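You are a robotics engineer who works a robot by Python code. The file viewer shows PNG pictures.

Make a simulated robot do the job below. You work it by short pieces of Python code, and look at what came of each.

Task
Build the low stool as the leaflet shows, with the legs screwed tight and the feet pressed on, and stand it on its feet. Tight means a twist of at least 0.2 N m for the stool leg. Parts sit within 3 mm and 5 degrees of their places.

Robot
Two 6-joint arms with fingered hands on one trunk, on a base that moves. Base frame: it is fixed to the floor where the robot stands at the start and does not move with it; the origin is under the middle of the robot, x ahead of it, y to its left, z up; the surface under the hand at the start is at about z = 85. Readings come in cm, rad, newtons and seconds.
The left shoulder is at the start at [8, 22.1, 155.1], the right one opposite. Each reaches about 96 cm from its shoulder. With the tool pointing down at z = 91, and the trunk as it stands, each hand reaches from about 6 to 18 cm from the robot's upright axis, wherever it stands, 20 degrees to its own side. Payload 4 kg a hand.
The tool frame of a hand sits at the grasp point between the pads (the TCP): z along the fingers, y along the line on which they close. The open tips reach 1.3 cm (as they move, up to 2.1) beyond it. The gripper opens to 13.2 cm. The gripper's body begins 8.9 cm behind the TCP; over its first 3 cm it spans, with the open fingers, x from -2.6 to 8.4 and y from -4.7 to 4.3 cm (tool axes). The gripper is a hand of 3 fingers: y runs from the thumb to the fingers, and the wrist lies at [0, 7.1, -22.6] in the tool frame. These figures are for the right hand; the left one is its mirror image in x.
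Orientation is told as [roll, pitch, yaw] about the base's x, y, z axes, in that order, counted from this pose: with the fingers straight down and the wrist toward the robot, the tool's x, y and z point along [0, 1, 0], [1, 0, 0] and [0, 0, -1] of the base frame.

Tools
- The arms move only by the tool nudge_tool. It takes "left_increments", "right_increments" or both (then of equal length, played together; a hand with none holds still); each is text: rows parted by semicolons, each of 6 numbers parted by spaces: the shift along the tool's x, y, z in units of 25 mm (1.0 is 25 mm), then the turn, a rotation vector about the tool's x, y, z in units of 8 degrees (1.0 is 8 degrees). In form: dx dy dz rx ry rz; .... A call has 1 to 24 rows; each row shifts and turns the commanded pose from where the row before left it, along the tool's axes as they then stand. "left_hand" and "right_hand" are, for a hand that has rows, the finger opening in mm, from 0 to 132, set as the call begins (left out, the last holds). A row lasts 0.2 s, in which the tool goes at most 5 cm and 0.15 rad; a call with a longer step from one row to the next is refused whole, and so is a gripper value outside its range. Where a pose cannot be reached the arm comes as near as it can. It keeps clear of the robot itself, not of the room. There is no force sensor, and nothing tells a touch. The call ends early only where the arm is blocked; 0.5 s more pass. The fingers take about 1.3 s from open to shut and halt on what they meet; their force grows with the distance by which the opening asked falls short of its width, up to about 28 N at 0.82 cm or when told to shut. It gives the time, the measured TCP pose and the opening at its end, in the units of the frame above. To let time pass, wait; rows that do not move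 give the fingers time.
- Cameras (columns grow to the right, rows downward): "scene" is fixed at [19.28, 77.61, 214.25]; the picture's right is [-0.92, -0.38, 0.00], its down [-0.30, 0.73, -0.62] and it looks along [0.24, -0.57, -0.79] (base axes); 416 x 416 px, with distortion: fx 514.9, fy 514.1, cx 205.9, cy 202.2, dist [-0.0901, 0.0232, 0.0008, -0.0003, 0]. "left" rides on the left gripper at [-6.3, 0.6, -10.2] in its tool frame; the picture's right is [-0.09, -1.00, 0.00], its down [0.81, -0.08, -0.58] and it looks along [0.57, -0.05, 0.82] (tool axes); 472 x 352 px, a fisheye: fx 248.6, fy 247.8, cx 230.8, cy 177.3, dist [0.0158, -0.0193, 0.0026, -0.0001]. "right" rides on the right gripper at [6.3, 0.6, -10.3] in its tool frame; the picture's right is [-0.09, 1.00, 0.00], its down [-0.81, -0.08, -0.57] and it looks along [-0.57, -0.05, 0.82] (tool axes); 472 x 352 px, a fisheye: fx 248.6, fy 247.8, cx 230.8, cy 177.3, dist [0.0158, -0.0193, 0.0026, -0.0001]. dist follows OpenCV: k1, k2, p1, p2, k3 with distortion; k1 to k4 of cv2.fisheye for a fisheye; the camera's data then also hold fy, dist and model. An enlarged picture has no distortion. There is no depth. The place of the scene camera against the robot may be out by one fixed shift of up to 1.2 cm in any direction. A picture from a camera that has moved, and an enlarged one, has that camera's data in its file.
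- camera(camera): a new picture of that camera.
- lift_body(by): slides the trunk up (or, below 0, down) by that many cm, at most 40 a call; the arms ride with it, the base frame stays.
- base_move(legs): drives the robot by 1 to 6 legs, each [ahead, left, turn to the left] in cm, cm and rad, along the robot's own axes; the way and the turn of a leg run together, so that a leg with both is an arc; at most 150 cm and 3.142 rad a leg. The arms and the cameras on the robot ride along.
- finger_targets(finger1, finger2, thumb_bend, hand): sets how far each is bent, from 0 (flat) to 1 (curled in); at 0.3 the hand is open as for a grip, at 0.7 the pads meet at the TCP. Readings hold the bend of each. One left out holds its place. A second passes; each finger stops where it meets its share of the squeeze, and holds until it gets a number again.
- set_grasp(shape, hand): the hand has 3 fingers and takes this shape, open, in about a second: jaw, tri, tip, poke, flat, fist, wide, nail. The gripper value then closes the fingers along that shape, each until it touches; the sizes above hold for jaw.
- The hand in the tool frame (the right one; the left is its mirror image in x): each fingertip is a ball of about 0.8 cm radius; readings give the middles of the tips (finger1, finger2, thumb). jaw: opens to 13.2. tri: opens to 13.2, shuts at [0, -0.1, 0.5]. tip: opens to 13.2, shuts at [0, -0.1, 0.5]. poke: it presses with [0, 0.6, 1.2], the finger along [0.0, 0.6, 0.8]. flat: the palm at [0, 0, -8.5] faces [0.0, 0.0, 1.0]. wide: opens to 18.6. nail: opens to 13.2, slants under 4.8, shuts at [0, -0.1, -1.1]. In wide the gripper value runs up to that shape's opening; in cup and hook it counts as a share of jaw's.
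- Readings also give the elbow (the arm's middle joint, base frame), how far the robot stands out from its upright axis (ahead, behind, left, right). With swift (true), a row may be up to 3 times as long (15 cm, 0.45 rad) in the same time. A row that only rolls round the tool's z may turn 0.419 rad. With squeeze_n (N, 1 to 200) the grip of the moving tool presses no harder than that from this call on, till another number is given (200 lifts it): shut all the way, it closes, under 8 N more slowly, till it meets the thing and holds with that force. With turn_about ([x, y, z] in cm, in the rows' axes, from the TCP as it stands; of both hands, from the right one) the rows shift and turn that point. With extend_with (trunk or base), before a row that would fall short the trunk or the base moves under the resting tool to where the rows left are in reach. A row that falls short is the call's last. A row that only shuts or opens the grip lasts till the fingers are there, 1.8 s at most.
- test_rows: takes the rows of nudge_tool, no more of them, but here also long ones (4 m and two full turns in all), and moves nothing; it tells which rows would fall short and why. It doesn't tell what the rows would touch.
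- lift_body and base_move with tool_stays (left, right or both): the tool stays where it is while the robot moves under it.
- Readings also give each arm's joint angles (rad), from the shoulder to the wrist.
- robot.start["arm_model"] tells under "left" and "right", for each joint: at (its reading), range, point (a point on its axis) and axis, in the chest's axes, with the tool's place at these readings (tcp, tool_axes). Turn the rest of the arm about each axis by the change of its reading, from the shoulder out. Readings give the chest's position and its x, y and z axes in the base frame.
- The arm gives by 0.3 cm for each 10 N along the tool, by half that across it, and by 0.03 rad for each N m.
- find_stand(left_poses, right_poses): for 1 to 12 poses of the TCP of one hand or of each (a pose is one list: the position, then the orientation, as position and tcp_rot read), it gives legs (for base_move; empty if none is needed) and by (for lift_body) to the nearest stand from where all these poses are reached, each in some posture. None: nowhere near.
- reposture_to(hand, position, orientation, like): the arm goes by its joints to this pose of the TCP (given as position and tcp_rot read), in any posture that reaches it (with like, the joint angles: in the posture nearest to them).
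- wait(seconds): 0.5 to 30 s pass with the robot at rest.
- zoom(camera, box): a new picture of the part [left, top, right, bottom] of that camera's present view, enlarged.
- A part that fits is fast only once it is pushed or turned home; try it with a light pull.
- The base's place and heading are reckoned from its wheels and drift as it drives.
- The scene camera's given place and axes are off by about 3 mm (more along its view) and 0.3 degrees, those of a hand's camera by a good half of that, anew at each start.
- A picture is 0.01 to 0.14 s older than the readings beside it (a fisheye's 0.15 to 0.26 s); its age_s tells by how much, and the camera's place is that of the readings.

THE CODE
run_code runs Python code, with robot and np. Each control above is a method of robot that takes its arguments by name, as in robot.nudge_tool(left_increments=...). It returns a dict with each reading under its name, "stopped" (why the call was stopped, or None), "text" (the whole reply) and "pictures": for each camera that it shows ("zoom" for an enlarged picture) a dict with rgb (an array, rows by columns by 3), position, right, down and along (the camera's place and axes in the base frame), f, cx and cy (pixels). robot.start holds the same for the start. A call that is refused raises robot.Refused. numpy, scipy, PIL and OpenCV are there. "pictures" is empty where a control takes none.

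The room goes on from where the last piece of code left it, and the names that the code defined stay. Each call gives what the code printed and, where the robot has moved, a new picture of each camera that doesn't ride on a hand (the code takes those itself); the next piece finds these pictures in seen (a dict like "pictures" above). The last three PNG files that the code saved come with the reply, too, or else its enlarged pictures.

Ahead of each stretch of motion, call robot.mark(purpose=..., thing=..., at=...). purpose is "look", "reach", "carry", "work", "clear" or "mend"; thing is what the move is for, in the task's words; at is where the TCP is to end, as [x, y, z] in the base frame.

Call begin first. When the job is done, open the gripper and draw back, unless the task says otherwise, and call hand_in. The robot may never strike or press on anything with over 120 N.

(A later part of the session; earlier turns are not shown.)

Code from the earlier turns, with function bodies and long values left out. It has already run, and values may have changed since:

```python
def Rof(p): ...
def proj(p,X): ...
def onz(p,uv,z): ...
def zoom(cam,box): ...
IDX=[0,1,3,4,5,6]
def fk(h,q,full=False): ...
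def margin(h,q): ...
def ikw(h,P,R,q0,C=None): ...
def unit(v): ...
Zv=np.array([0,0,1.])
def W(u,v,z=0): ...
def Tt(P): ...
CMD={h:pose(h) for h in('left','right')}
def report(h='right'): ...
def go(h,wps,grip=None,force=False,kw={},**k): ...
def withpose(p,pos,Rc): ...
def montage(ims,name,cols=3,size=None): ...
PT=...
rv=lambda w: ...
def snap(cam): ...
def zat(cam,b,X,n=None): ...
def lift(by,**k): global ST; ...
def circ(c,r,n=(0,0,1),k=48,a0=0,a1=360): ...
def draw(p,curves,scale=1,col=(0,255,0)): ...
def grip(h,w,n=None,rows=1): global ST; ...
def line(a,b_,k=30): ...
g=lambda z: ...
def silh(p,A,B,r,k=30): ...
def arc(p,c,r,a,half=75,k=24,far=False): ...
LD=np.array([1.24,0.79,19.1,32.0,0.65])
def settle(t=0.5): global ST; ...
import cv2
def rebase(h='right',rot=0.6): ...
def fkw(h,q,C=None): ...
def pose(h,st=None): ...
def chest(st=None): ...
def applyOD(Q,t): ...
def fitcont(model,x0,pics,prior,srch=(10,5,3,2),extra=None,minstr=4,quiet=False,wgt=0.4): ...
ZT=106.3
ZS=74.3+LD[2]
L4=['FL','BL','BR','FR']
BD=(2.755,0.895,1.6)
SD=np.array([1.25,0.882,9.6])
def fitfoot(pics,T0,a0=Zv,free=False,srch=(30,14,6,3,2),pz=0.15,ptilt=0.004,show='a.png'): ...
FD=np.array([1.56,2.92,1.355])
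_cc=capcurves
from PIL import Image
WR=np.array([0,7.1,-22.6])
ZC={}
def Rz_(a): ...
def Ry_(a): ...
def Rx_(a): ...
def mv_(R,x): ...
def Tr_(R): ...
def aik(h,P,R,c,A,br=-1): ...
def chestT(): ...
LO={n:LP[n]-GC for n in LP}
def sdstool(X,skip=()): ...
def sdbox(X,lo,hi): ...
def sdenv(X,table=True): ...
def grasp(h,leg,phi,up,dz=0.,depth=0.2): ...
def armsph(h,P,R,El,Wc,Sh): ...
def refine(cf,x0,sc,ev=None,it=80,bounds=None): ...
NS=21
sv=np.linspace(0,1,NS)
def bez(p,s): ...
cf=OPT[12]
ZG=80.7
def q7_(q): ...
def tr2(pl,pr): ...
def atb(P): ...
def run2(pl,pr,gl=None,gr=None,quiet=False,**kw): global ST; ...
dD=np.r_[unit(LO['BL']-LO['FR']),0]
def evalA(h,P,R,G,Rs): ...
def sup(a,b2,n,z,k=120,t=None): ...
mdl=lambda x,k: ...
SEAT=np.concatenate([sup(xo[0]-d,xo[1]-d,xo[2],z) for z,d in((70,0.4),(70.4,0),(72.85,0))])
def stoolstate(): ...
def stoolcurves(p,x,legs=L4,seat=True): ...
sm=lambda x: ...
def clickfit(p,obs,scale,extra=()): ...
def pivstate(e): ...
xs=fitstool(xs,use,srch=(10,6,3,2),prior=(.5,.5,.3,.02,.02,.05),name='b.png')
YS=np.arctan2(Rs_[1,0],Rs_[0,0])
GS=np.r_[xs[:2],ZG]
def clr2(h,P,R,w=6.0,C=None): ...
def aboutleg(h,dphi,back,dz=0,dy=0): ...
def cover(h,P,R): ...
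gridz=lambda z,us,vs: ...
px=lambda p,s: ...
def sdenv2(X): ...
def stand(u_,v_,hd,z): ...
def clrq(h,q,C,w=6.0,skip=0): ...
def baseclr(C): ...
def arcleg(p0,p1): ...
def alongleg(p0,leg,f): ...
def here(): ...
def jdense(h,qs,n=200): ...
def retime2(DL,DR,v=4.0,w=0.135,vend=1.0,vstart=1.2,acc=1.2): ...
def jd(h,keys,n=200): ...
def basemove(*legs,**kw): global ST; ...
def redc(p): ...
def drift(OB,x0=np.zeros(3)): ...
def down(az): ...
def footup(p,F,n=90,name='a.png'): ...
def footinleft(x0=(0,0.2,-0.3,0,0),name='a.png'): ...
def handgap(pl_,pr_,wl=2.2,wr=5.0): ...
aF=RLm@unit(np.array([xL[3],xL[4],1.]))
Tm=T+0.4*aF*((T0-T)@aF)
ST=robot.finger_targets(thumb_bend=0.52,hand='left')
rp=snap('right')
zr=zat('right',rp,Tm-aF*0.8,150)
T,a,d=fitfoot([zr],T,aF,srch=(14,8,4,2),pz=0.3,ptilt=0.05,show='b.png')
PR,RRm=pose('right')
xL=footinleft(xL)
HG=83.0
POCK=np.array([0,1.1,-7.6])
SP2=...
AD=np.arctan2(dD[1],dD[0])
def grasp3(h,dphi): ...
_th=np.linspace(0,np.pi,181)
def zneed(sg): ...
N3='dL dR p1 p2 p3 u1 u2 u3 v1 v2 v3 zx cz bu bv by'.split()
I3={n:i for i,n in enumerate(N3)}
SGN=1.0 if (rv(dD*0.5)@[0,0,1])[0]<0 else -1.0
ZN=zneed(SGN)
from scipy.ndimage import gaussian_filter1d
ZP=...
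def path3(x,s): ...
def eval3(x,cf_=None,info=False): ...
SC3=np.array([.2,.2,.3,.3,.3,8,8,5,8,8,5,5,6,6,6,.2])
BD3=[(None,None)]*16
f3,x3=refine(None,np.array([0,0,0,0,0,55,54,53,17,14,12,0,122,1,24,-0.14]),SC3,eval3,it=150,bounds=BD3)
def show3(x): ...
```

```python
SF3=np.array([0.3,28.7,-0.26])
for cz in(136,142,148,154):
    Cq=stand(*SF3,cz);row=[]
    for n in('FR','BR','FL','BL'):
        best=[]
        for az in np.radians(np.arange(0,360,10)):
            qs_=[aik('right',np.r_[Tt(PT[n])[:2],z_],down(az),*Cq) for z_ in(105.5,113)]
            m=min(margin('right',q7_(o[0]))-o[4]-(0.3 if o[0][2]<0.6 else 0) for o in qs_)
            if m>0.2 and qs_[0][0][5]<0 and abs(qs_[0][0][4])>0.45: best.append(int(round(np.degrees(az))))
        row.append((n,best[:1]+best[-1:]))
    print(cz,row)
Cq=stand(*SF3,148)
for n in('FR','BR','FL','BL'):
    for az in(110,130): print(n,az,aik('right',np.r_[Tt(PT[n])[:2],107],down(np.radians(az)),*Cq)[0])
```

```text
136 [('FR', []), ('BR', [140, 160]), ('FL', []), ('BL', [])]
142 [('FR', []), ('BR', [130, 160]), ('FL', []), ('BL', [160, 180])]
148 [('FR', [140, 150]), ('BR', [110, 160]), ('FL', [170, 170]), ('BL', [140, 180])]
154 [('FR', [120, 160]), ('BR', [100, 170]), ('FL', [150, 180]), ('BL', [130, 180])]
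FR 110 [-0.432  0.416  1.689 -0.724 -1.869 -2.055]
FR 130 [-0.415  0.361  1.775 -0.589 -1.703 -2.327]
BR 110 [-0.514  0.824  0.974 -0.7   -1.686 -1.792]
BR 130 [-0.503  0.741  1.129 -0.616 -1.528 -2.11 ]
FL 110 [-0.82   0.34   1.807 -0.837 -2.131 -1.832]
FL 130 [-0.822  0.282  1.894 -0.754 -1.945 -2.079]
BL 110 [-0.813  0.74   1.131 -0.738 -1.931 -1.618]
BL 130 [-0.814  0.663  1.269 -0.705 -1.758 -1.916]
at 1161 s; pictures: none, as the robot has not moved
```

```python
rebase('left');rebase('right');C=chestT();P,R=CMD['left'];kL=(P-8*R[:,2],R);ql=np.array(ST['left_joint angles']);qLt=ikw('left',*kL,ql)[0];qr=np.array(ST['right_joint angles']);print(qLt,clrq('left',qLt,C))
p0=here();pA=np.array([-11,-14,np.radians(-62)]);legs=[arcleg(p0,pA),arcleg(pA,SF3)];print(legs)
def simdrive(ps,leg,z,ql,qr,n=11):
    mn=[]
    for f in np.linspace(0,1,n):
        Cq=stand(*alongleg(ps,leg,f),z);mn.append([baseclr(Cq)]+clrq('left',ql,Cq)[:2]+clrq('right',qr,Cq)[:2])
    return np.array(mn)
m1=simdrive(p0,legs[0],75.2,qLt,qr);print(m1.min(0),m1[:,2]);print([(clrq('left',qLt,stand(*pA,z_))[:2],clrq('right',qr,stand(*pA,z_))[:2]) for z_ in(75,85,95,105,115,130,154)])
m2=simdrive(pA,legs[1],154,qLt,qr);print(m2.min(0),m2[:,0])
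robot.mark(purpose='clear',thing='foot',at=atb(kL[0]))
grip('left',62);print(ST['right_fingertips'],ST['right_width'])
go('left',[kL],v=2.5,vstart=0.8,acc=0.8);settle()
rp=snap('right');PR,RRm=pose('right');zr=zat('right',rp,PR+RRm@[0,0.1,0.6],150);T,a,d=fitfoot([zr],PR+RRm@[0,0.1,-0.3],-RRm[:,2],srch=(14,8,4,2),pz=0.3,ptilt=0.05,show='b.png')
print('cap in right tool',RRm.T@(T-PR),RRm.T@a)
```

```text
[-0.025  0.362  0.     2.126  1.84  -1.625  2.43 ] [63.1, 3.2, 8.5]
[array([-45.853,   6.624,   0.308]), array([-18.21 ,  41.63 ,   0.822])]
[ 6.6 29.7 -0.7 73.8 19.7] [ 3.2  3.3  3.6  3.5  3.2  3.   2.7  2.9  2.7  0.8 -0.7]
[([29.7, -0.7], [73.7, 28.5]), ([31.5, -1.2], [74.1, 31.2]), ([32.6, -4.3], [73.4, 29.7]), ([32.6, -0.2], [72.5, 28.0]), ([33.5, 5.6], [72.6, 28.3]), ([36.4, 13.4], [74.8, 33.2]), ([38.8, 30.1], [78.1, 49.3])]
[-0.4  7.8 29.1 23.3 36.3] [15.5 17.  19.8 19.  14.2  8.8  3.5 -0.4 -0.3  2.3  4.6]
left t=1162.3 tab [  -2.148 -101.314   55.55 ] yaw_t -11.7 err [-0.02   0.036  0.   ] [ 0.001  0.001 -0.   ] w 6.24 chest z 75.15 stopped: None
[[-1.12, 4.02, 0.55], [1.26, 3.89, 0.49], [0.01, -4.0, 0.39]] [0.51, 0.51, 0.51]
[[1.27, 1.86, 0.59], [-1.21, 1.64, 0.41], [0.03, -2.07, 0.38]] 2.15
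left t=1163.8 tab [   4.716 -101.499   59.74 ] yaw_t -11.7 err [ 0.14   0.046 -0.174] [ 0.001  0.001 -0.   ] w 6.22 chest z 75.15 stopped: None
fit {0: (84, 0.33)}
foot top [  -4.2   -101.602   53.949] axis [-0.837  0.067 -0.544] dims [1.56  2.92  1.355] scene shift [-0.069  0.331  0.099]
cap in right tool [ 0.006  0.051 -0.316] [ 0.04   0.005 -0.999]
at 1164 s; pictures: scene, b.png
```

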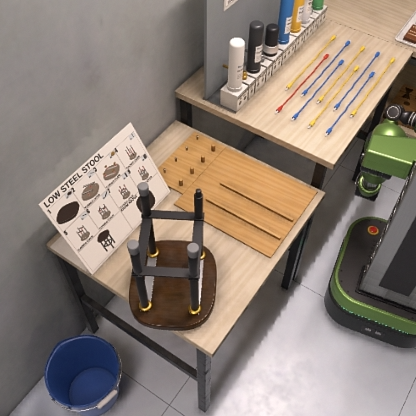

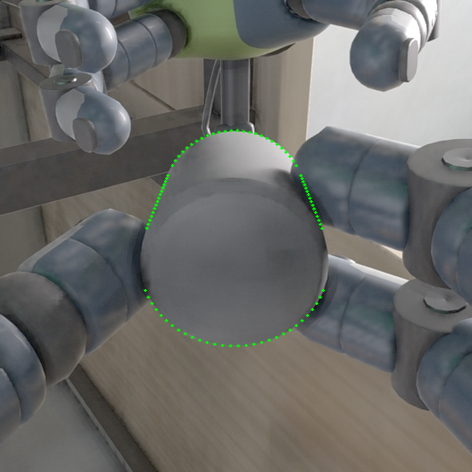

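```python
qLt=np.array(ST['left_joint angles']);qr=np.array(ST['right_joint angles']);p0=here()
pA=np.array([-20,8,p0[2]]);pB=np.array([-0.5,28.7,-0.26]);legs=[arcleg(p0,pA),arcleg(pA,pB)];print(p0,legs)
m1=simdrive(p0,legs[0],75.2,qLt,qr,15);print(m1.min(0),m1[:,2]);mz=np.array([clrq('left',qLt,stand(*pA,z_))[:2]+clrq('right',qr,stand(*pA,z_))[:2] for z_ in range(75,155,5)]);print(mz.min(0))
m2=simdrive(pA,legs[1],154,qLt,qr,15);print(m2.min(0),m2[:,0])
if m1.min()>2.9 and mz.min()>5:
    robot.mark(purpose='carry',thing='foot',at=atb(W(*fkw('right',qr,stand(*pA,75.2))[0])))
    basemove(legs[0])
    if not ST['stopped']:
        settle();sc=snap('scene');lp=snap('left');rp=snap('right');Image.fromarray(cv2.resize(np.hstack([g(lp),g(rp)]),None,fx=1.6,fy=1.6,interpolation=cv2.INTER_CUBIC)).save('a.png')
```

```text
[ -2.214 -59.311  -1.39 ] [array([-69.413,  -5.383,   0.   ]), array([-2.08 , 29.937,  1.13 ])]
[10.7 30.2  3.2 73.8 19.6] [ 3.2  4.3  5.4  6.6  7.5  8.7  9.9 11.2 12.4 13.7 14.9 14.5 14.6 15.7 17. ]
[30.2 17.  72.4 28.5]
[ 2.2 10.3 39.3 23.7 41.4] [29.1 27.3 25.1 22.6 19.7 16.4 12.9  9.6  6.3  3.9  2.9  2.2  2.9  4.3  5.4]
right t=1168.2 tab [-22.162 -34.799  54.2  ] yaw_t 168.2 err [ 0.082 -0.138  0.059] [ 0.001 -0.001 -0.001] w 2.21 chest z 75.19 stopped: None
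left t=1168.2 tab [-13.573 -34.779  59.73 ] yaw_t -11.8 err [ 0.214 -0.018 -0.203] [0.001 0.001 0.002] w 6.22 chest z 75.19 stopped: None
base [-20.361   7.498  -1.395] chest axes: [[-0.0866, -0.9962, -0.0023], [0.9962, -0.0866, 0.0001], [-0.0003, -0.0023, 1.0]]
at 1169 s; pictures: scene, a.png
```

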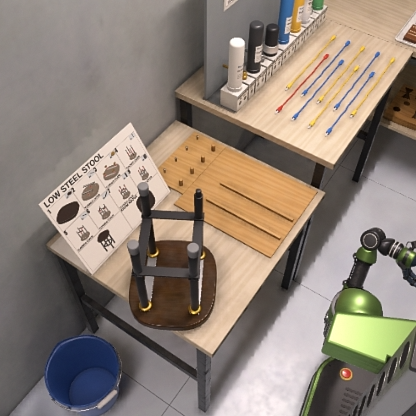

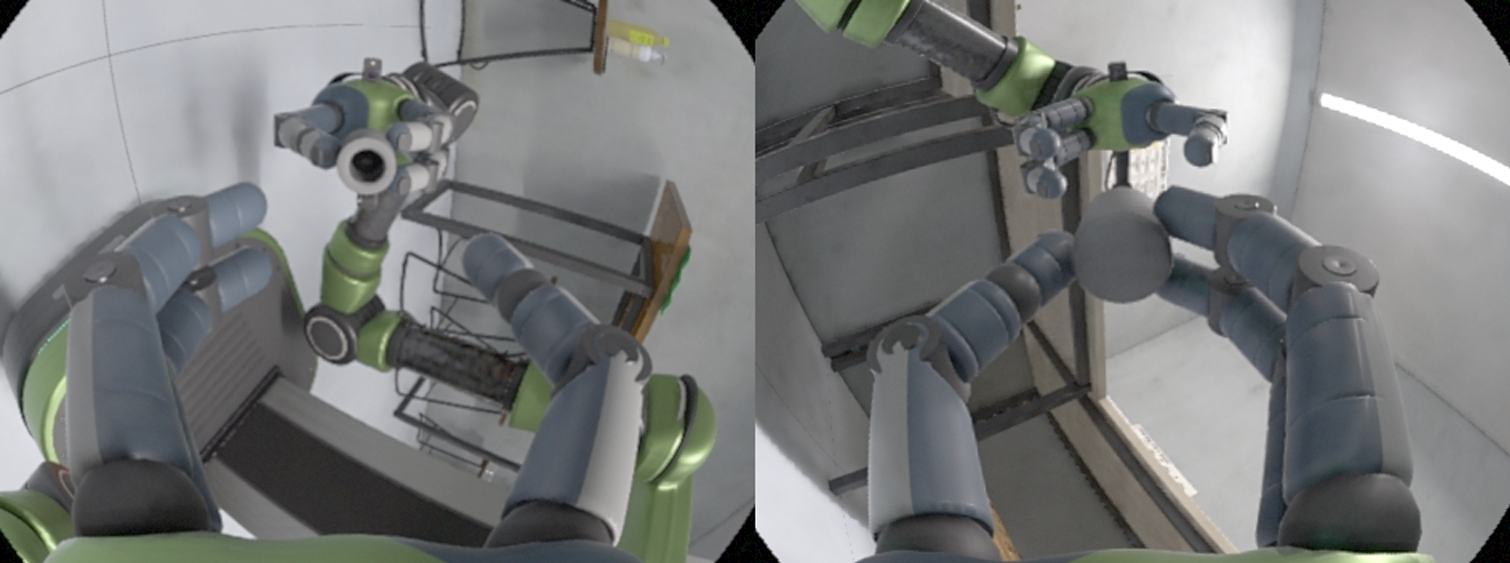

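```python
BTN=np.r_[Rz_(np.array(1.39))[:2,:2]@[10.132+5.651,-71.558+59.2],26.26]
def btncheck():
    sc=snap('scene');ph=here();Xb=W(*(np.r_[ph[:2],0]+Rz_(np.array(ph[2]))@BTN));uv=proj(sc,Xb);uv=np.clip(uv,22,394);zb=withpose(zoom('scene',[uv[0]-20,uv[1]-20,uv[0]+20,uv[1]+20]),sc['position'],Rof(sc))
    print('button seen minus expected',Tt(onz(zb,redc(zb),26.26)-Xb));return sc
sc=btncheck();pts=[]
for h in('left','right'):
    P,R=pose(h);pts.append(circ(P+R@WR,3.7,chest()[1]@fk(h,np.array(ST[h+'_joint angles']),True)[3][5],24));pts.append(line(P,P+R@[0,0,-9],6))
z=withpose(zoom('scene',[326,205,416,295]),sc['position'],Rof(sc));Image.fromarray(draw(dict(z,rgb=g(z)),pts,1.6)).save('a.png')
robot.mark(purpose='carry',thing='foot',at=atb(CMD['right'][0]+[0,0,78.8]))
lift(40)
if not ST['stopped']: lift(38.8)
print(ST['right_width'],ST['trunk travel left (down, up)'])
```

```text
button seen minus expected [ 0.667  0.47  -0.   ]
right t=1174.3 tab [-22.14  -34.804  94.21 ] yaw_t 168.0 err [ 0.104 -0.143  0.069] [-0.001 -0.001 -0.001] w 2.21 chest z 114.91 stopped: None
right t=1179.8 tab [-21.996 -34.838 132.93 ] yaw_t 168.1 err [ 0.248 -0.177 -0.011] [-0.001 -0.001 -0.   ] w 2.21 chest z 153.76 stopped: None
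2.21 [-79.2, 4.8]
at 1180 s; pictures: scene, a.png
```

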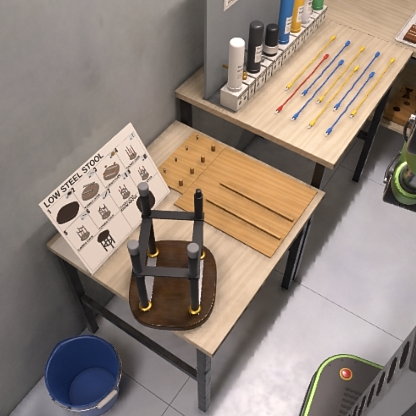

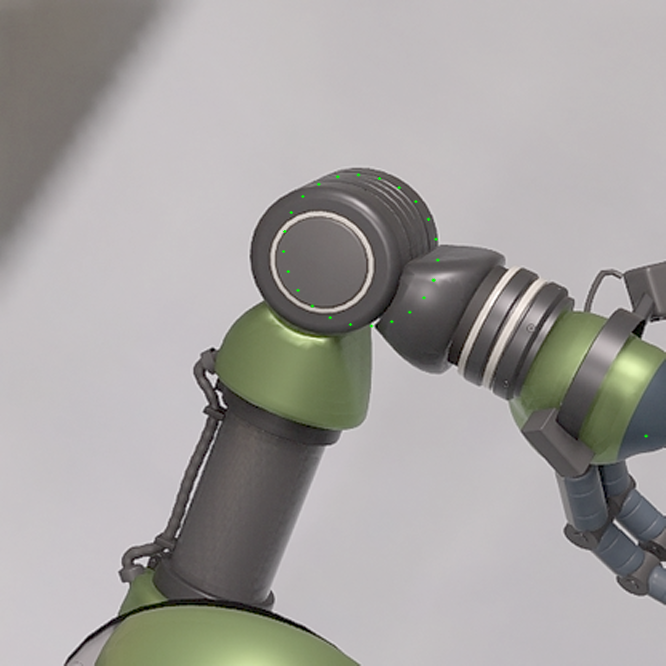

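```python
applyOD(np.eye(3),W(0.75,0.45,0));p0=here();pA=np.array([-8,29,-0.26]);pB=np.array([-0.2,28.0,-0.26]);legs=[arcleg(p0,pA),arcleg(pA,pB)];print(p0,legs)
m=np.r_[simdrive(p0,legs[0],153.8,qLt,qr,12),simdrive(pA,legs[1],153.8,qLt,qr,5)];print(m.min(0))
if m.min()>4.5:
    robot.mark(purpose='carry',thing='foot',at=atb(W(*fkw('right',qr,stand(*pB,153.8))[0])))
    basemove(*legs);settle();print(ST['right_width'])
    lp=snap('left');rp=snap('right');Image.fromarray(np.hstack([draw(dict(p,rgb=g(p)),stoolcurves(p,xs),1.6) for p in(lp,rp)])).save('a.png')
```

```text
[-19.556   7.745  -1.395] [array([-8.262, 24.168,  1.135]), array([7.795, 1.039, 0.   ])]
[ 4.9 14.5 39.7 23.4 43.9]
right t=1184.8 tab [ 38.099  11.295 132.92 ] yaw_t -124.6 err [ 0.36   0.132 -0.019] [ 0.002 -0.001 -0.002] w 2.21 chest z 153.68 stopped: None
left t=1184.8 tab [ 41.234  19.086 138.71 ] yaw_t 55.3 err [ 0.175  0.147 -0.025] [ 0.002  0.    -0.002] w 6.22 chest z 153.68 stopped: None
base [-0.312 29.031 -0.217] chest axes: [[0.8871, -0.4615, -0.0001], [0.4615, 0.8871, 0.0003], [0.0, -0.0003, 1.0]]
2.21
at 1185 s; pictures: scene, a.png
```

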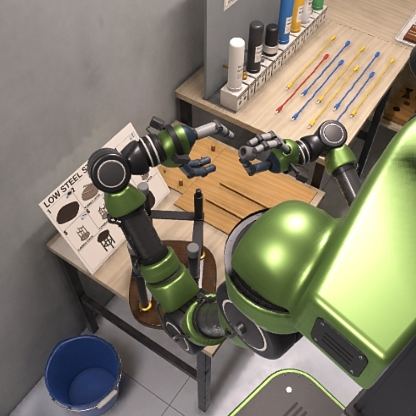

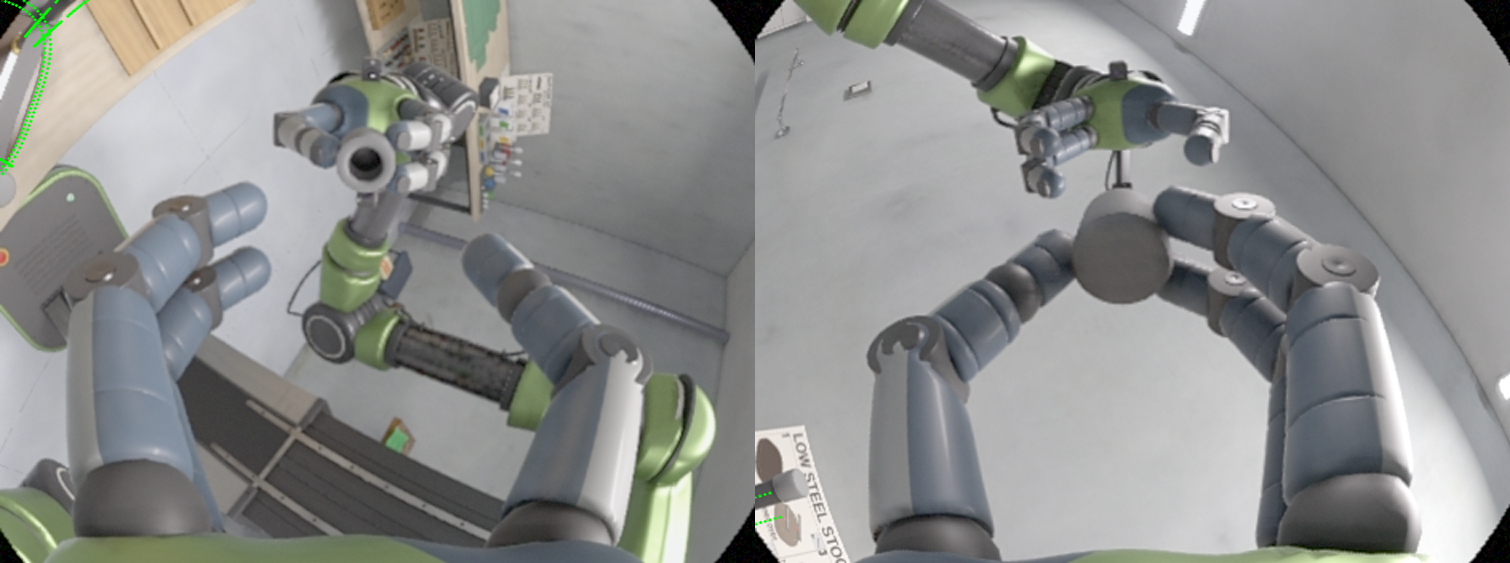

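```python
sc=snap('scene');zs=[];caps=[]
for h in('left','right'):
    P,R=pose(h);a6=chest()[1]@fk(h,np.array(ST[h+'_joint angles']),True)[3][5];Wc=P+R@WR;a6=a6*np.sign(a6@(sc['position']-Wc));caps.append((Wc+3.8*a6,a6));zs.append(zat('scene',sc,Wc,70))
def ringc(z):
    im=g(z).astype(float);gr=im.min(2);m=((gr>150)&(im.max(2)-gr<35)).astype(np.uint8);best=None
    for cnt in cv2.findContours(m,cv2.RETR_LIST,cv2.CHAIN_APPROX_NONE)[0]:
        if len(cnt)<120:continue
        (cx,cy),(a,b2),an=cv2.fitEllipse(cnt);e=abs(cv2.contourArea(cnt)/(np.pi*a*b2/4)-1)
        if a>50 and(best is None or e<best[0]):best=(e,np.array([cx,cy]),a,b2)
    return best
rc=[ringc(z) for z in zs];print(rc)
montage([draw(dict(z,rgb=g(z)),[circ(c_,2.4,a6,24)]) for z,(c_,a6) in zip(zs,caps)],'a.png',2,500)
for z,(c_,a6),r_ in zip(zs,caps,rc):
    if r_: print(Tt(c_),Tt(onz(z,r_[1],c_[2])-c_))
```

```text
[(2.870958316569805e-05, array([252.913, 206.259]), 160.7860565185547, 165.40008544921875), (0.0004338821499554335, array([261.927, 174.502]), 101.29419708251953, 112.6484146118164)]
[ 48.993  41.268 147.091] [ 0.075 -1.252  0.   ]
[ 27.036  -8.114 129.992] [-0.825 -0.614  0.   ]
at 1185 s; pictures: a.png
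```

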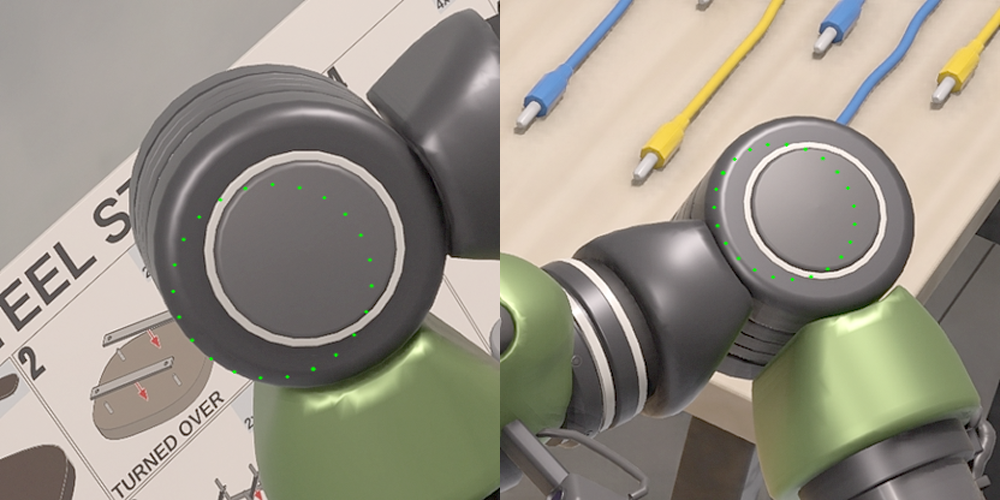

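```python
m_=W(38,16.6,0);Q=rv([0,0,-0.02]);applyOD(Q,m_+W(-0.37,-0.93,0)-Q@m_);rebase('left');rebase('right');C=chestT();print(here())
RP=down(np.radians(142));FRt=Tt(PT['FR'])[:2];qRa=q7_(aik('right',np.r_[FRt,114.5],RP,*C)[0]);print(qRa,margin('right',qRa))
def hor(h,az,pit=0.):
    z=np.array([np.cos(az)*np.cos(pit),np.sin(az)*np.cos(pit),np.sin(pit)]);up=np.array([-np.cos(az)*np.sin(pit),-np.sin(az)*np.sin(pit),np.cos(pit)]);x=up*(1 if h=='right' else -1);return np.c_[x,np.cross(z,x),z]
for P_,az,pit in[((48,48,101),-62,8),((46,48,101),-55,8),((44,48,102),-50,10),((42,47,102),-45,10)]:
    R=hor('left',np.radians(az),np.radians(pit));o=aik('left',np.array(P_,float),R,*C);print(P_,o[0],o[4],o[2],clrq('left',q7_(o[0]),C))
qLs=q7_(aik('left',np.array([44,48,102.]),hor('left',np.radians(-50),np.radians(10)),*C)[0])
ql=np.array(ST['left_joint angles']);qr=np.array(ST['right_joint angles'])
vl=(ql+qLs)/2+[0.15,0,0,0.25,0,0,0];vr=(qr+qRa)/2+[0.15,0.05,0,0.2,0,0,0]
QL=jdense('left',[ql,vl,qLs],30);QR=jdense('right',[qr,vr,qRa],30);cl=np.array([clrq('left',q,C) for q in QL]);cr=np.array([clrq('right',q,C,2.2) for q in QR]);print(cl.min(0),cr.min(0))
pl,pr=retime2(jd('left',[vl,qLs]),jd('right',[vr,qRa]),v=4.0,w=0.135,vend=0.7,acc=0.8);print(len(pl),tr2(pl,pr)[:200],[round(float(handgap(a,b2,6.2,2.2)),1) for a,b2 in zip(pl,pr)][:8],[Tt(k[0]).round(0).tolist() for k in pr[::3]])
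```

```text
[-0.04  28.888 -0.237]
[-0.368  0.355  0.     1.852 -0.479 -1.663 -2.529] 0.34367777541496736
(48, 48, 101) [ 0.855  0.166  0.915  1.214 -2.345 -0.678] 0.0 [43.761 71.045 97.858] [15.9, 31.7, 71.9]
(46, 48, 101) [ 0.919  0.034  1.082  1.287 -2.307 -0.61 ] 0.0 [38.984 70.356 97.858] [17.1, 31.5, 71.4]
(44, 48, 102) [ 0.978 -0.067  1.201  1.352 -2.302 -0.58 ] 0.0 [35.142 69.565 98.08 ] [18.2, 32.2, 71.3]
(42, 47, 102) [ 1.024 -0.173  1.305  1.374 -2.265 -0.572] 0.0 [31.296 67.711 98.08 ] [18.1, 31.6, 70.7]
[14.9 32.2 71.3] [ 5.8 37.4 82.9]
22 left hand would fall short: row 13, 14, 15, 16, 17, 18, 20 (row 13: joint 5 at its end (1 is at the shoulder); short by 1.1 cm and 0.035 rad; the last pose is in reach with the trunk moved by -40.0 cm [8.1, 8.8, 10.0, 12.0, 14.4, 17.1, 19.9, 22.6] [[38.0, 10.0, 133.0], [40.0, 11.0, 131.0], [44.0, 10.0, 128.0], [47.0, 8.0, 125.0], [50.0, 6.0, 123.0], [53.0, 5.0, 119.0], [54.0, 6.0, 116.0], [54.0, 7.0, 114.0]]
at 1185 s; pictures: scene
```

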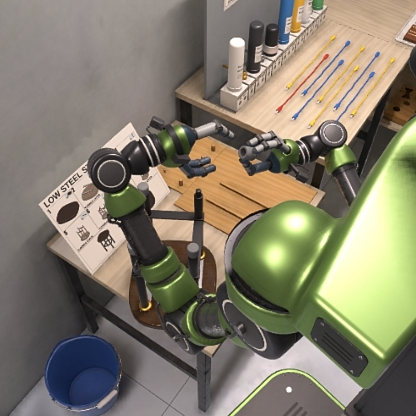

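```python
c,A=C;rs=np.random.RandomState(2);N=60000
Cc=np.c_[rs.uniform(15,60,N),rs.uniform(35,68,N),rs.uniform(103,112,N)];tg=np.r_[GS[:2],105]-Cc;tg/=np.linalg.norm(tg,axis=1)[:,None]
Rq=Rz_(np.arctan2(tg[:,1],tg[:,0]))@Ry_(np.arccos(tg[:,2]))@Rz_(rs.uniform(-np.pi,np.pi,N))@Ry_(-rs.uniform(0.05,0.5,N))@Rx_(rs.uniform(-0.3,0.3,N));Pq=Cc-Rq@[-6.3,0.6,-10.2]
q,El,Wc,Sh,ex=aik('left',Pq,Rq,c,A);rg=ZC['left']['rg'][IDX];m=np.minimum(q-rg[:,0],rg[:,1]-q).min(1);X,r=armsph('left',Pq,Rq,El,Wc,Sh)
FT=np.array([np.r_[Tt(PT[n])[:2],105] for n in L4]);dv=(FT[None]-Cc[:,None])@Rq;a_=np.degrees(np.arctan2(dv[...,0],dv[...,2]));b_=np.degrees(np.arctan2(np.abs(dv[...,1]),np.hypot(dv[...,0],dv[...,2])))
vis=(a_>2)&(a_<np.where(b_<9,50,20))&(b_<35)
dcol=np.min([np.hypot(X[...,0]-f_[0],X[...,1]-f_[1])-r for f_ in FT],0).min(1)
Sc=Tt(sc['position']);occ=np.min([np.linalg.norm(np.cross(X-Sc,unit(f_-Sc)),axis=-1)-r for f_ in FT[[L4.index('FR'),L4.index('BR')]]],0).min(1)
ok=(m>0.15)&(ex==0)&(q[:,2]>0.5)&(np.abs(q[:,4])>0.4)&vis.all(1)&(dcol>12)&(occ>0)
qflip=np.array([0.45,0.1,1.7,1.6,-1.85,0.3]);cost=0.3*np.abs(q-ql[IDX]).sum(1)+0.3*np.abs(q-qflip).sum(1)+0.03*np.linalg.norm(Cc-FT[L4.index('FR')],axis=1)
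idx=np.where(ok)[0];print(len(idx))
for i in idx[np.argsort(cost[idx])[:5]]: print(round(cost[i],2),Cc[i].round(0),Pq[i].round(0),q[i].round(2),a_[i].round(0),b_[i].round(0))
if len(idx):
    qLs=q7_(q[idx[np.argmin(cost[idx])]]);vl=(ql+qLs)/2+[0.15,0,0,0.2,0,0,0]
    cl=np.array([clrq('left',q_,C) for q_ in jdense('left',[ql,vl,qLs],30)]);print(cl.min(0))
    pl,pr=retime2(jd('left',[vl,qLs]),jd('right',[vr,qRa]),v=4.0,w=0.135,vend=0.7,acc=0.8);hg_=min(handgap(a,b2,6.2,2.2) for a,b2 in zip(pl,pr));print(len(pl),hg_)
    if cl.min()>7 and hg_>6:
        robot.mark(purpose='carry',thing='foot',at=atb(pr[-1][0]));run2(pl,pr);settle();print(ST['right_width'])
        lp=snap('left');rp=snap('right');Image.fromarray(np.hstack([draw(dict(p,rgb=g(p)),stoolcurves(p,xs),1.6) for p in(lp,rp)])).save('a.png')
```

```text
2772
2.95 [ 58.  58. 110.] [ 54.  47. 108.] [ 0.74  0.11  1.51  1.65 -1.67  2.16] [31. 15.  6. 20.] [ 2. 14. 25. 16.]
3.01 [ 55.  56. 112.] [ 54.  45. 109.] [ 0.74 -0.1   1.71  1.77 -1.47  1.85] [43. 21. 13. 29.] [ 2.  5. 15.  9.]
3.02 [ 56.  57. 107.] [ 53.  46. 107.] [ 0.77  0.03  1.44  1.81 -1.64  2.  ] [33. 14.  5. 19.] [ 1. 11. 19. 10.]
3.03 [ 55.  59. 108.] [ 52.  47. 108.] [ 0.8   0.01  1.55  1.69 -1.61  2.21] [30. 13.  6. 19.] [ 0. 14. 23. 12.]
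3.04 [ 53.  56. 104.] [ 50.  45. 105.] [ 0.77 -0.05  1.56  1.62 -1.5   2.4 ] [29. 16. 10. 20.] [ 2. 20. 27. 12.]
[11.8 36.1 82.1]
22 8.314467892460161
left t=1191.0 tab [ 53.861  46.607 108.21 ] yaw_t 146.6 err [ 0.011 -0.025 -0.053] [-0.     0.002  0.001] w 6.22 chest z 153.67 stopped: None
right t=1191.0 tab [ 53.539   7.452 114.59 ] yaw_t 142.0 err [-0.119  0.068  0.107] [-0.002  0.003 -0.001] w 2.27 chest z 153.67 stopped: None
2.27
at 1191 s; pictures: scene, a.png
```

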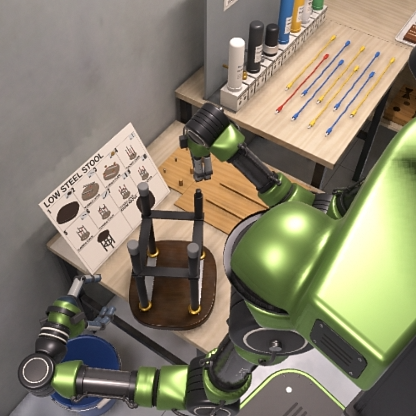

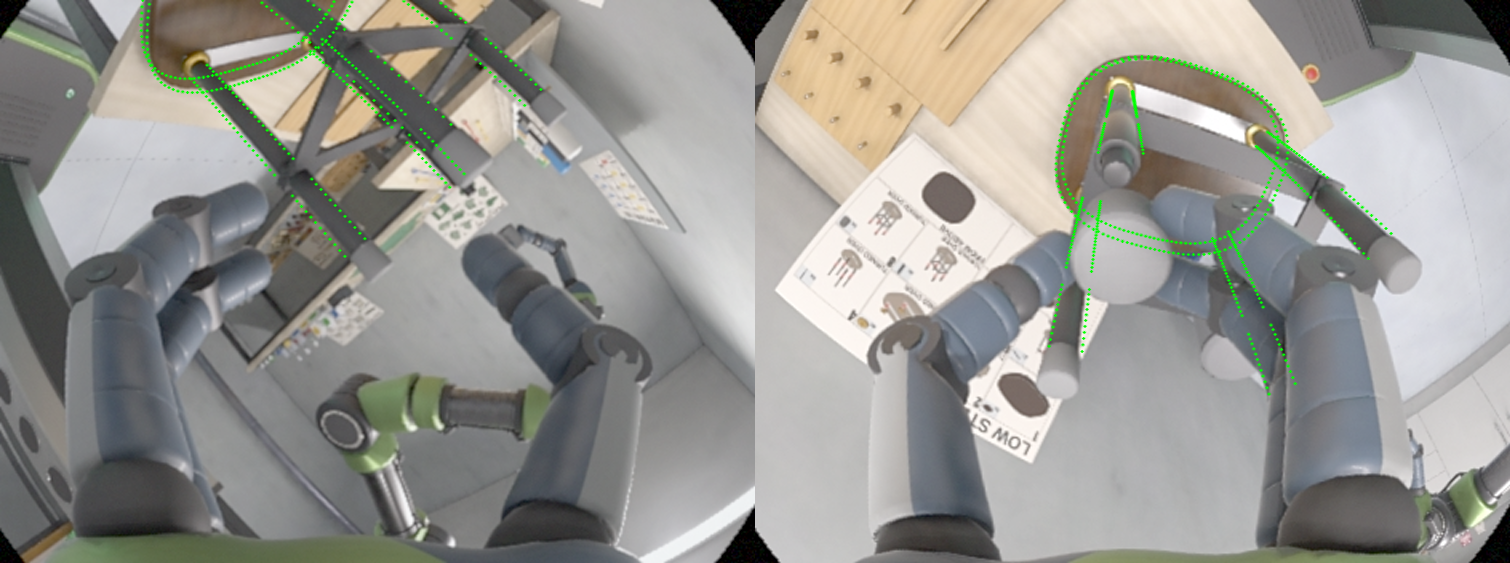

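```python
print(ZT,ZS,LD,SD,FD,BD)
sc=snap('scene')
ims=[g(zat('left',lp,np.r_[PT[n][:2],104.8],60)) for n in('FL','BL','BR')]+[g(zat('scene',sc,np.r_[PT[n][:2],104.8],36)) for n in('FL','BL','BR','FR')]+[g(zat('right',rp,np.r_[PT['FR'][:2],106],79))]
montage(ims,'a.png',4,380)
montage([g(zat('left',lp,np.r_[PT[n][:2],94],60)) for n in('FL','BL','BR')]+[g(zat('scene',sc,np.r_[PT[n][:2],94],36)) for n in('FL','BL','BR','FR')],'b.png',4,380)
```

```text
106.3 93.4 [ 1.24  0.79 19.1  32.    0.65] [1.25  0.882 9.6  ] [1.56  2.92  1.355] (2.755, 0.895, 1.6)
at 1191 s; pictures: a.png, b.png
```

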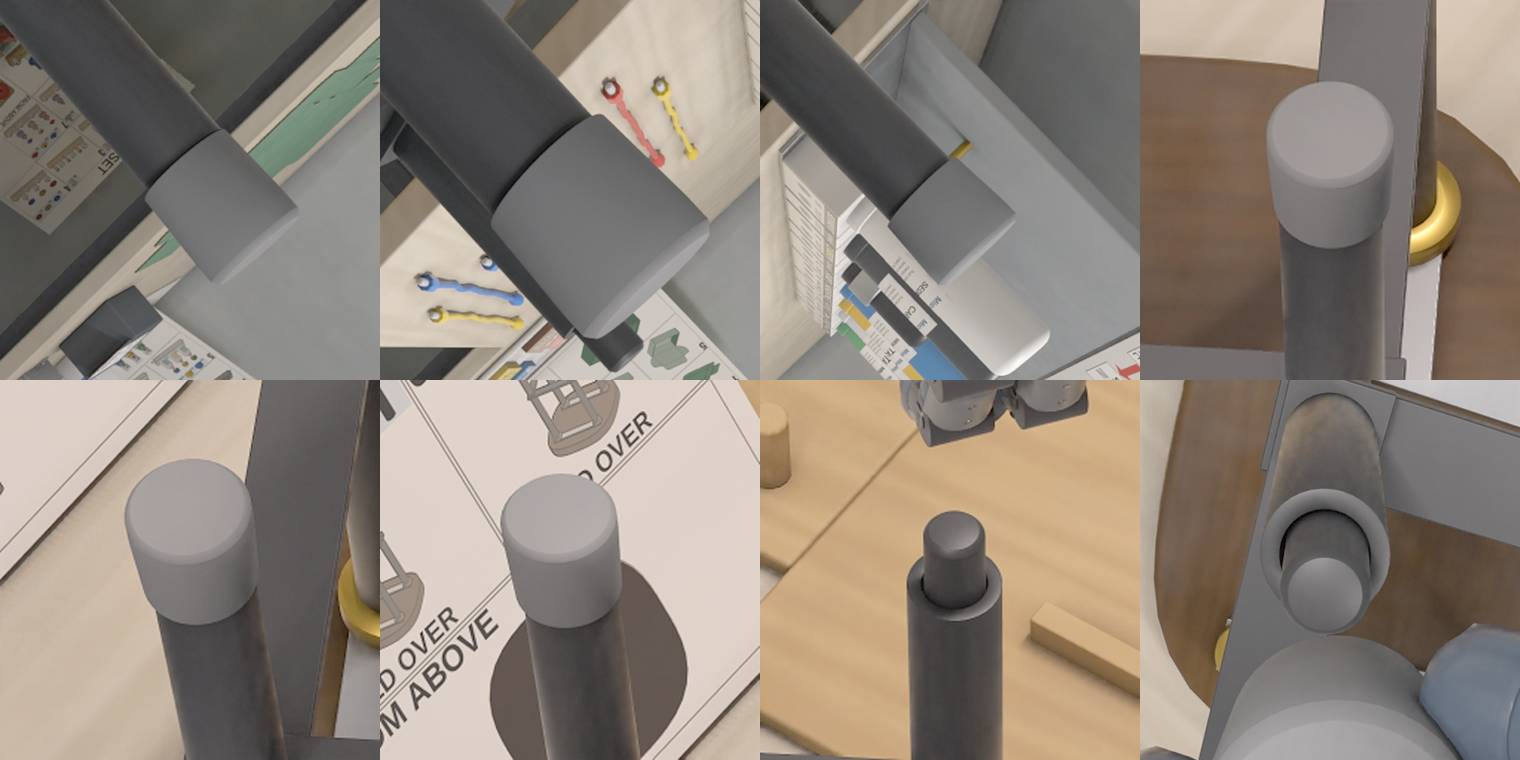

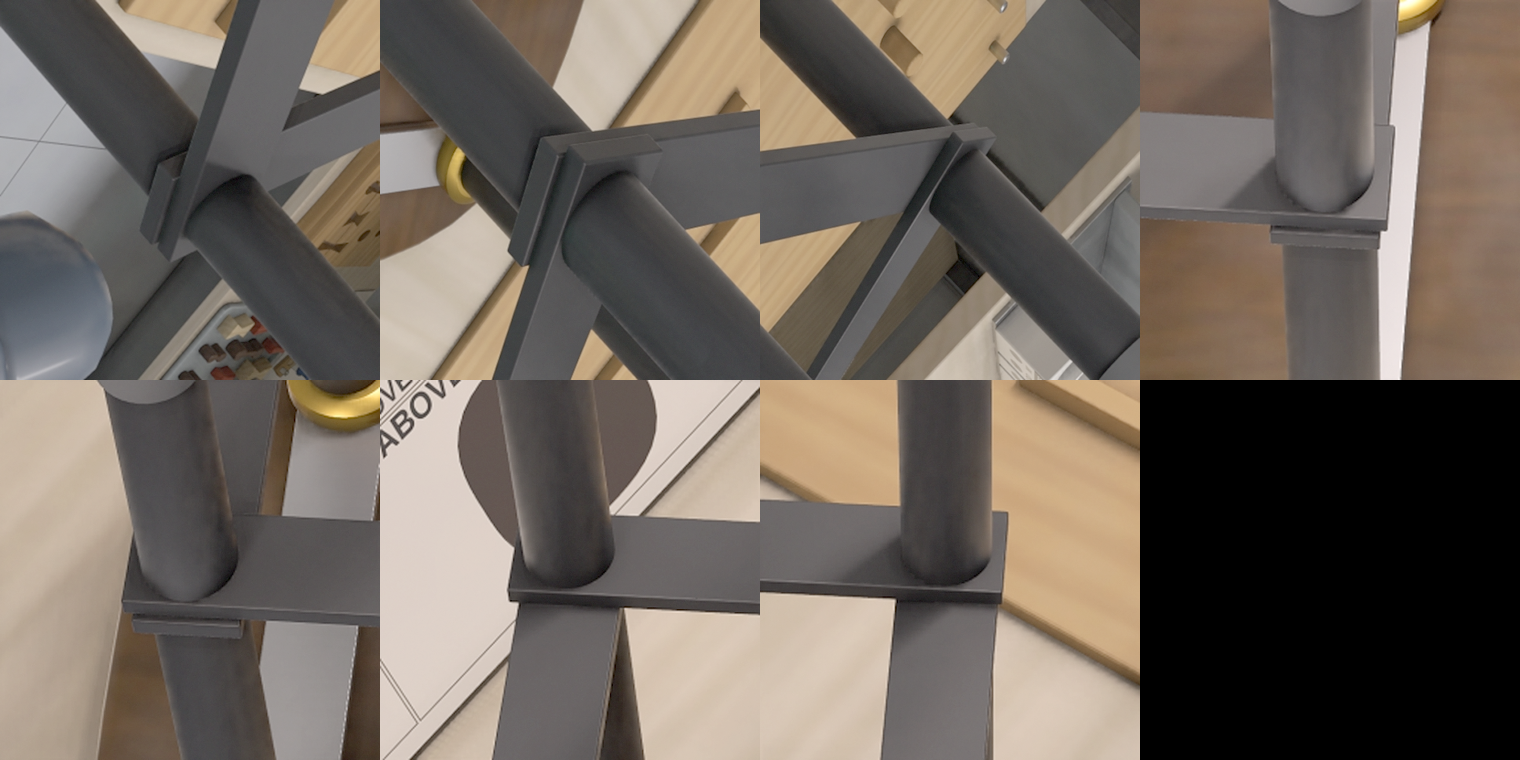

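```python
def feetheights(names,name='a.png'):
    sc=snap('scene');lp=snap('left');ims=[];out={}
    for n in names:
        T0=np.r_[PT[n][:2],107.1];pics=[zat('scene',sc,T0-Zv*2,36),zat('scene',sc,T0-Zv*13,36)]
        def m(x,k):
            S=T0+[x[0],x[1],0]
            if k==0: return _cc(pics[0],S+Zv*x[2],Zv)+silh(pics[0],S-Zv*4.2,S-Zv*7,1.25,12)
            return silh(pics[1],S-Zv*9.5,S-Zv*12,1.25,12)+[arc(pics[1],S-Zv*12.5,1.25,Zv,60,24)]
        x=fitcont(m,np.zeros(3),pics,np.array([.5,.5,.3]),srch=(16,8,4,2),minstr=1.5,quiet=True);out[n]=(Tt(T0+[x[0],x[1],0])[:2].round(2),round(107.1+x[2],2))
        ims+=[draw(dict(p,rgb=g(p)),m(x,k)) for k,p in enumerate(pics)]
    montage(ims,name,4,380);print(out);return out
fh=feetheights(('FL','BL','BR'))
def tipfit(T0,name='b.png',n=79):
    rp=snap('right');z=zat('right',rp,T0-Zv*1.5,n)
    m=lambda x,k:[arc(z,T0+x-Zv*0.12,0.77,Zv,70,20,far=True),arc(z,T0+x-Zv*2.1,0.882,Zv,60,20)+0,arc(z,T0+x-Zv*2.15,1.25,Zv,75,24)]+silh(z,T0+x-Zv*0.4,T0+x-Zv*1.2,0.79,8)+silh(z,T0+x-Zv*3,T0+x-Zv*9,1.25,16)
    x=fitcont(m,np.zeros(3),[z],np.array([.4,.4,.1]),srch=(20,10,5,2),minstr=1.5);Image.fromarray(draw(dict(z,rgb=g(z)),m(x,0),1.6)).save(name);print('tip',Tt(T0+x));return T0+x
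zr=zat('right',rp,np.r_[PT['FR'][:2],106],79);T0=onz(zr,px((1325-1140,595-380),380/zr['rgb'].shape[0]),106.25);print(Tt(T0));TIP=tipfit(np.r_[T0[:2],106.3])
def capinhand(name='c.png',x0=(0,0.05,-0.3)):
    rp=snap('right');PR,RRm=pose('right');zr=zat('right',rp,PR+RRm@[0,0.1,0.6],150);T,a,d=fitfoot([zr],PR+RRm@np.array(x0),-RRm[:,2],srch=(14,8,4,2),pz=0.3,ptilt=0.05,show=name)
    print('cap in right tool',RRm.T@(T-PR),RRm.T@a);return RRm.T@(T-PR),RRm.T@a
cT,cA=capinhand()
```

```text
{'FL': (array([44.11, 23.78]), np.float64(107.22)), 'BL': (array([57.05, 31.31]), np.float64(107.09)), 'BR': (array([66.59, 15.12]), np.float64(107.3))}
[ 53.865   7.499 106.25 ]
fit {0: (112, 0.55)}
tip [ 53.859   7.461 106.272]
fit {0: (88, 0.48)}
foot top [ 53.541   7.498 114.861] axis [-0.036 -0.021  0.999] dims [1.56  2.92  1.355] scene shift [-0.069  0.331  0.099]
cap in right tool [-0.058  0.021 -0.281] [ 0.043  0.015 -0.999]
at 1191 s; pictures: a.png, b.png, c.png
```

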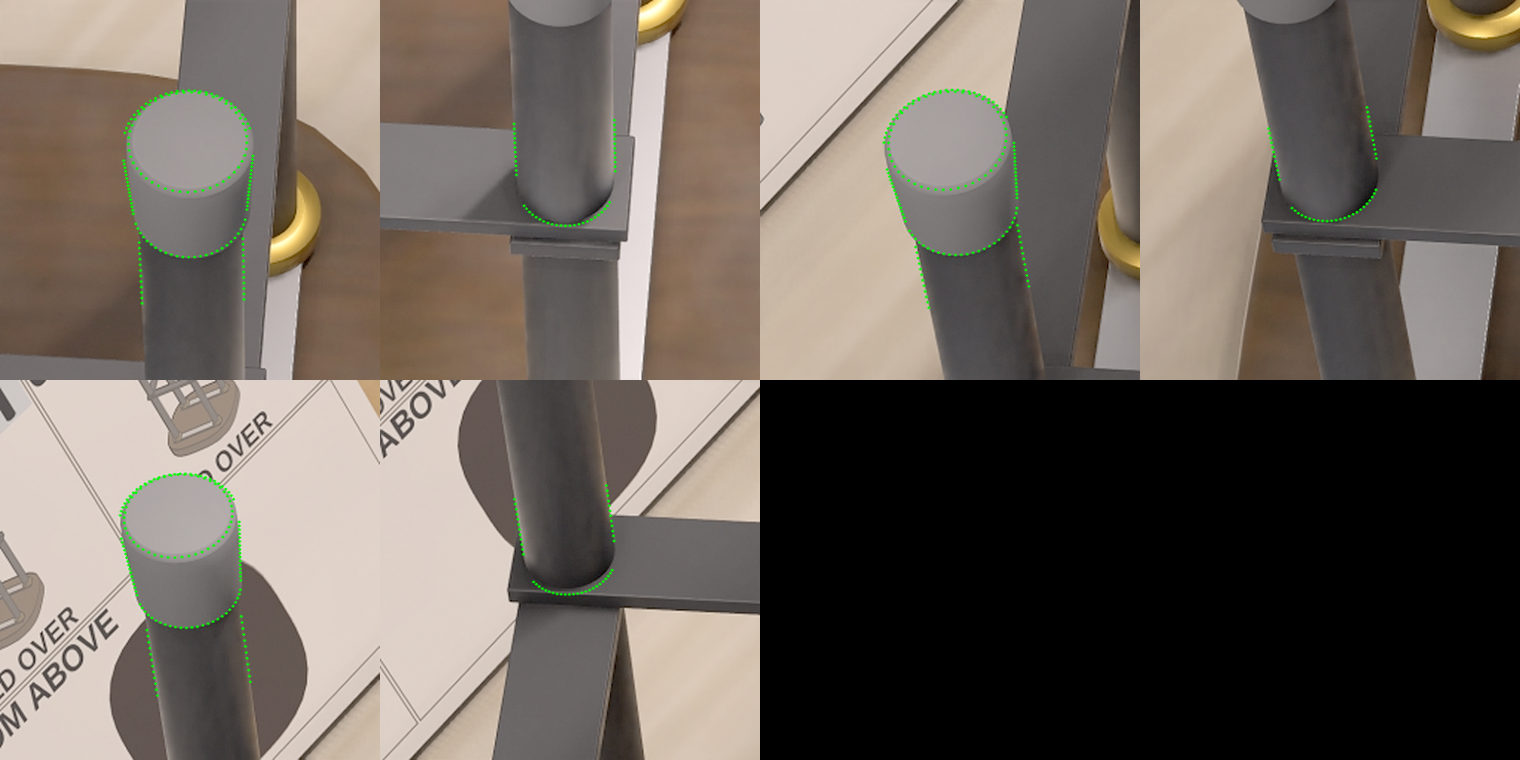

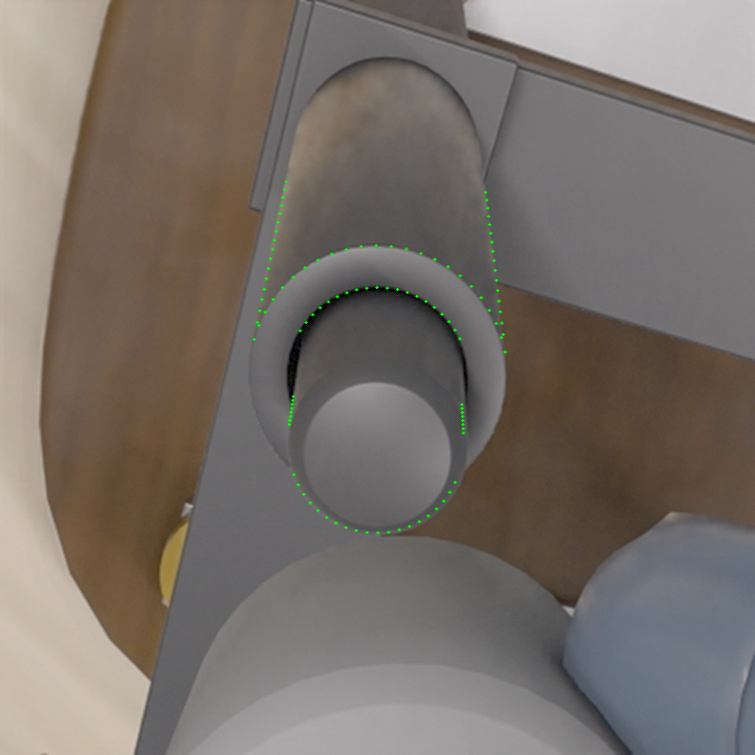

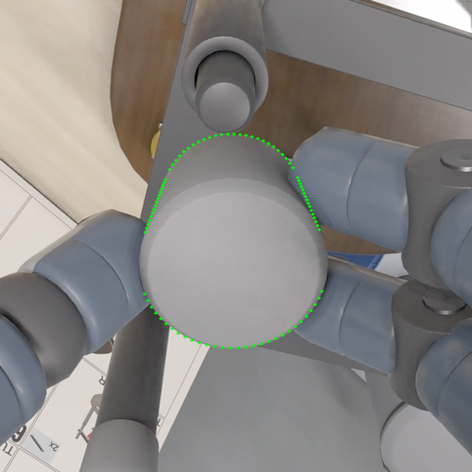

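```python
R0_=CMD['right'][1];aw=R0_@cA;RPf=rv(0.8*np.cross(aw,Zv))@R0_;hole=cT-cA*2.92
Ph=TIP+Zv*0.7-RPf@hole;err=pose('right')[0]-CMD['right'][0];print(Tt(Ph),Tt(err))
robot.mark(purpose='carry',thing='foot',at=atb(Ph))
go('right',[(Ph-0.5*err,RPf)],v=1.6,vstart=0.7,vend=0.3,acc=0.4);settle();report('right')
cT,cA=capinhand(x0=cT);PR,RRm=pose('right');print('hole - tip',Tt(PR+RRm@(cT-cA*2.92)-TIP),'axis',Tt(RRm@cA))
rp=snap('right');sc=snap('scene');z1=zat('right',rp,TIP-Zv*1.5,110);z2=zat('scene',sc,TIP+Zv*0.8,26)
m1=silh(z1,TIP-Zv*2.3,TIP-Zv*10,1.25,16)+[arc(z1,TIP-Zv*2.15,1.25,Zv,75,24),arc(z1,TIP-Zv*2.1,0.882,Zv,60,20)]
montage([draw(dict(z1,rgb=g(z1)),m1),g(z2)],'a.png',2,700)
```

```text
[ 53.809   7.383 109.613] [-0.136  0.053  0.097]
right t=1193.0 tab [ 53.803   7.343 109.58 ] yaw_t 141.9 err [-0.075 -0.014  0.016] [-0.001 -0.001 -0.002] w 2.27 chest z 153.67 stopped: None
right t=1193.5 tab [ 53.793   7.34  109.59 ] yaw_t 141.9 err [-0.084 -0.016  0.026] [-0.002 -0.002 -0.002] w 2.27 chest z 153.67 stopped: None
fit {0: (88, 0.44)}
foot top [ 53.837   7.414 109.865] axis [-0.006 -0.003  1.   ] dims [1.56  2.92  1.355] scene shift [-0.069  0.331  0.099]
cap in right tool [-0.076  0.013 -0.278] [ 0.041  0.012 -0.999]
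hole - tip [-0.004 -0.039  0.673] axis [-0.006 -0.003  1.   ]
at 1194 s; pictures: scene, c.png, a.png
```

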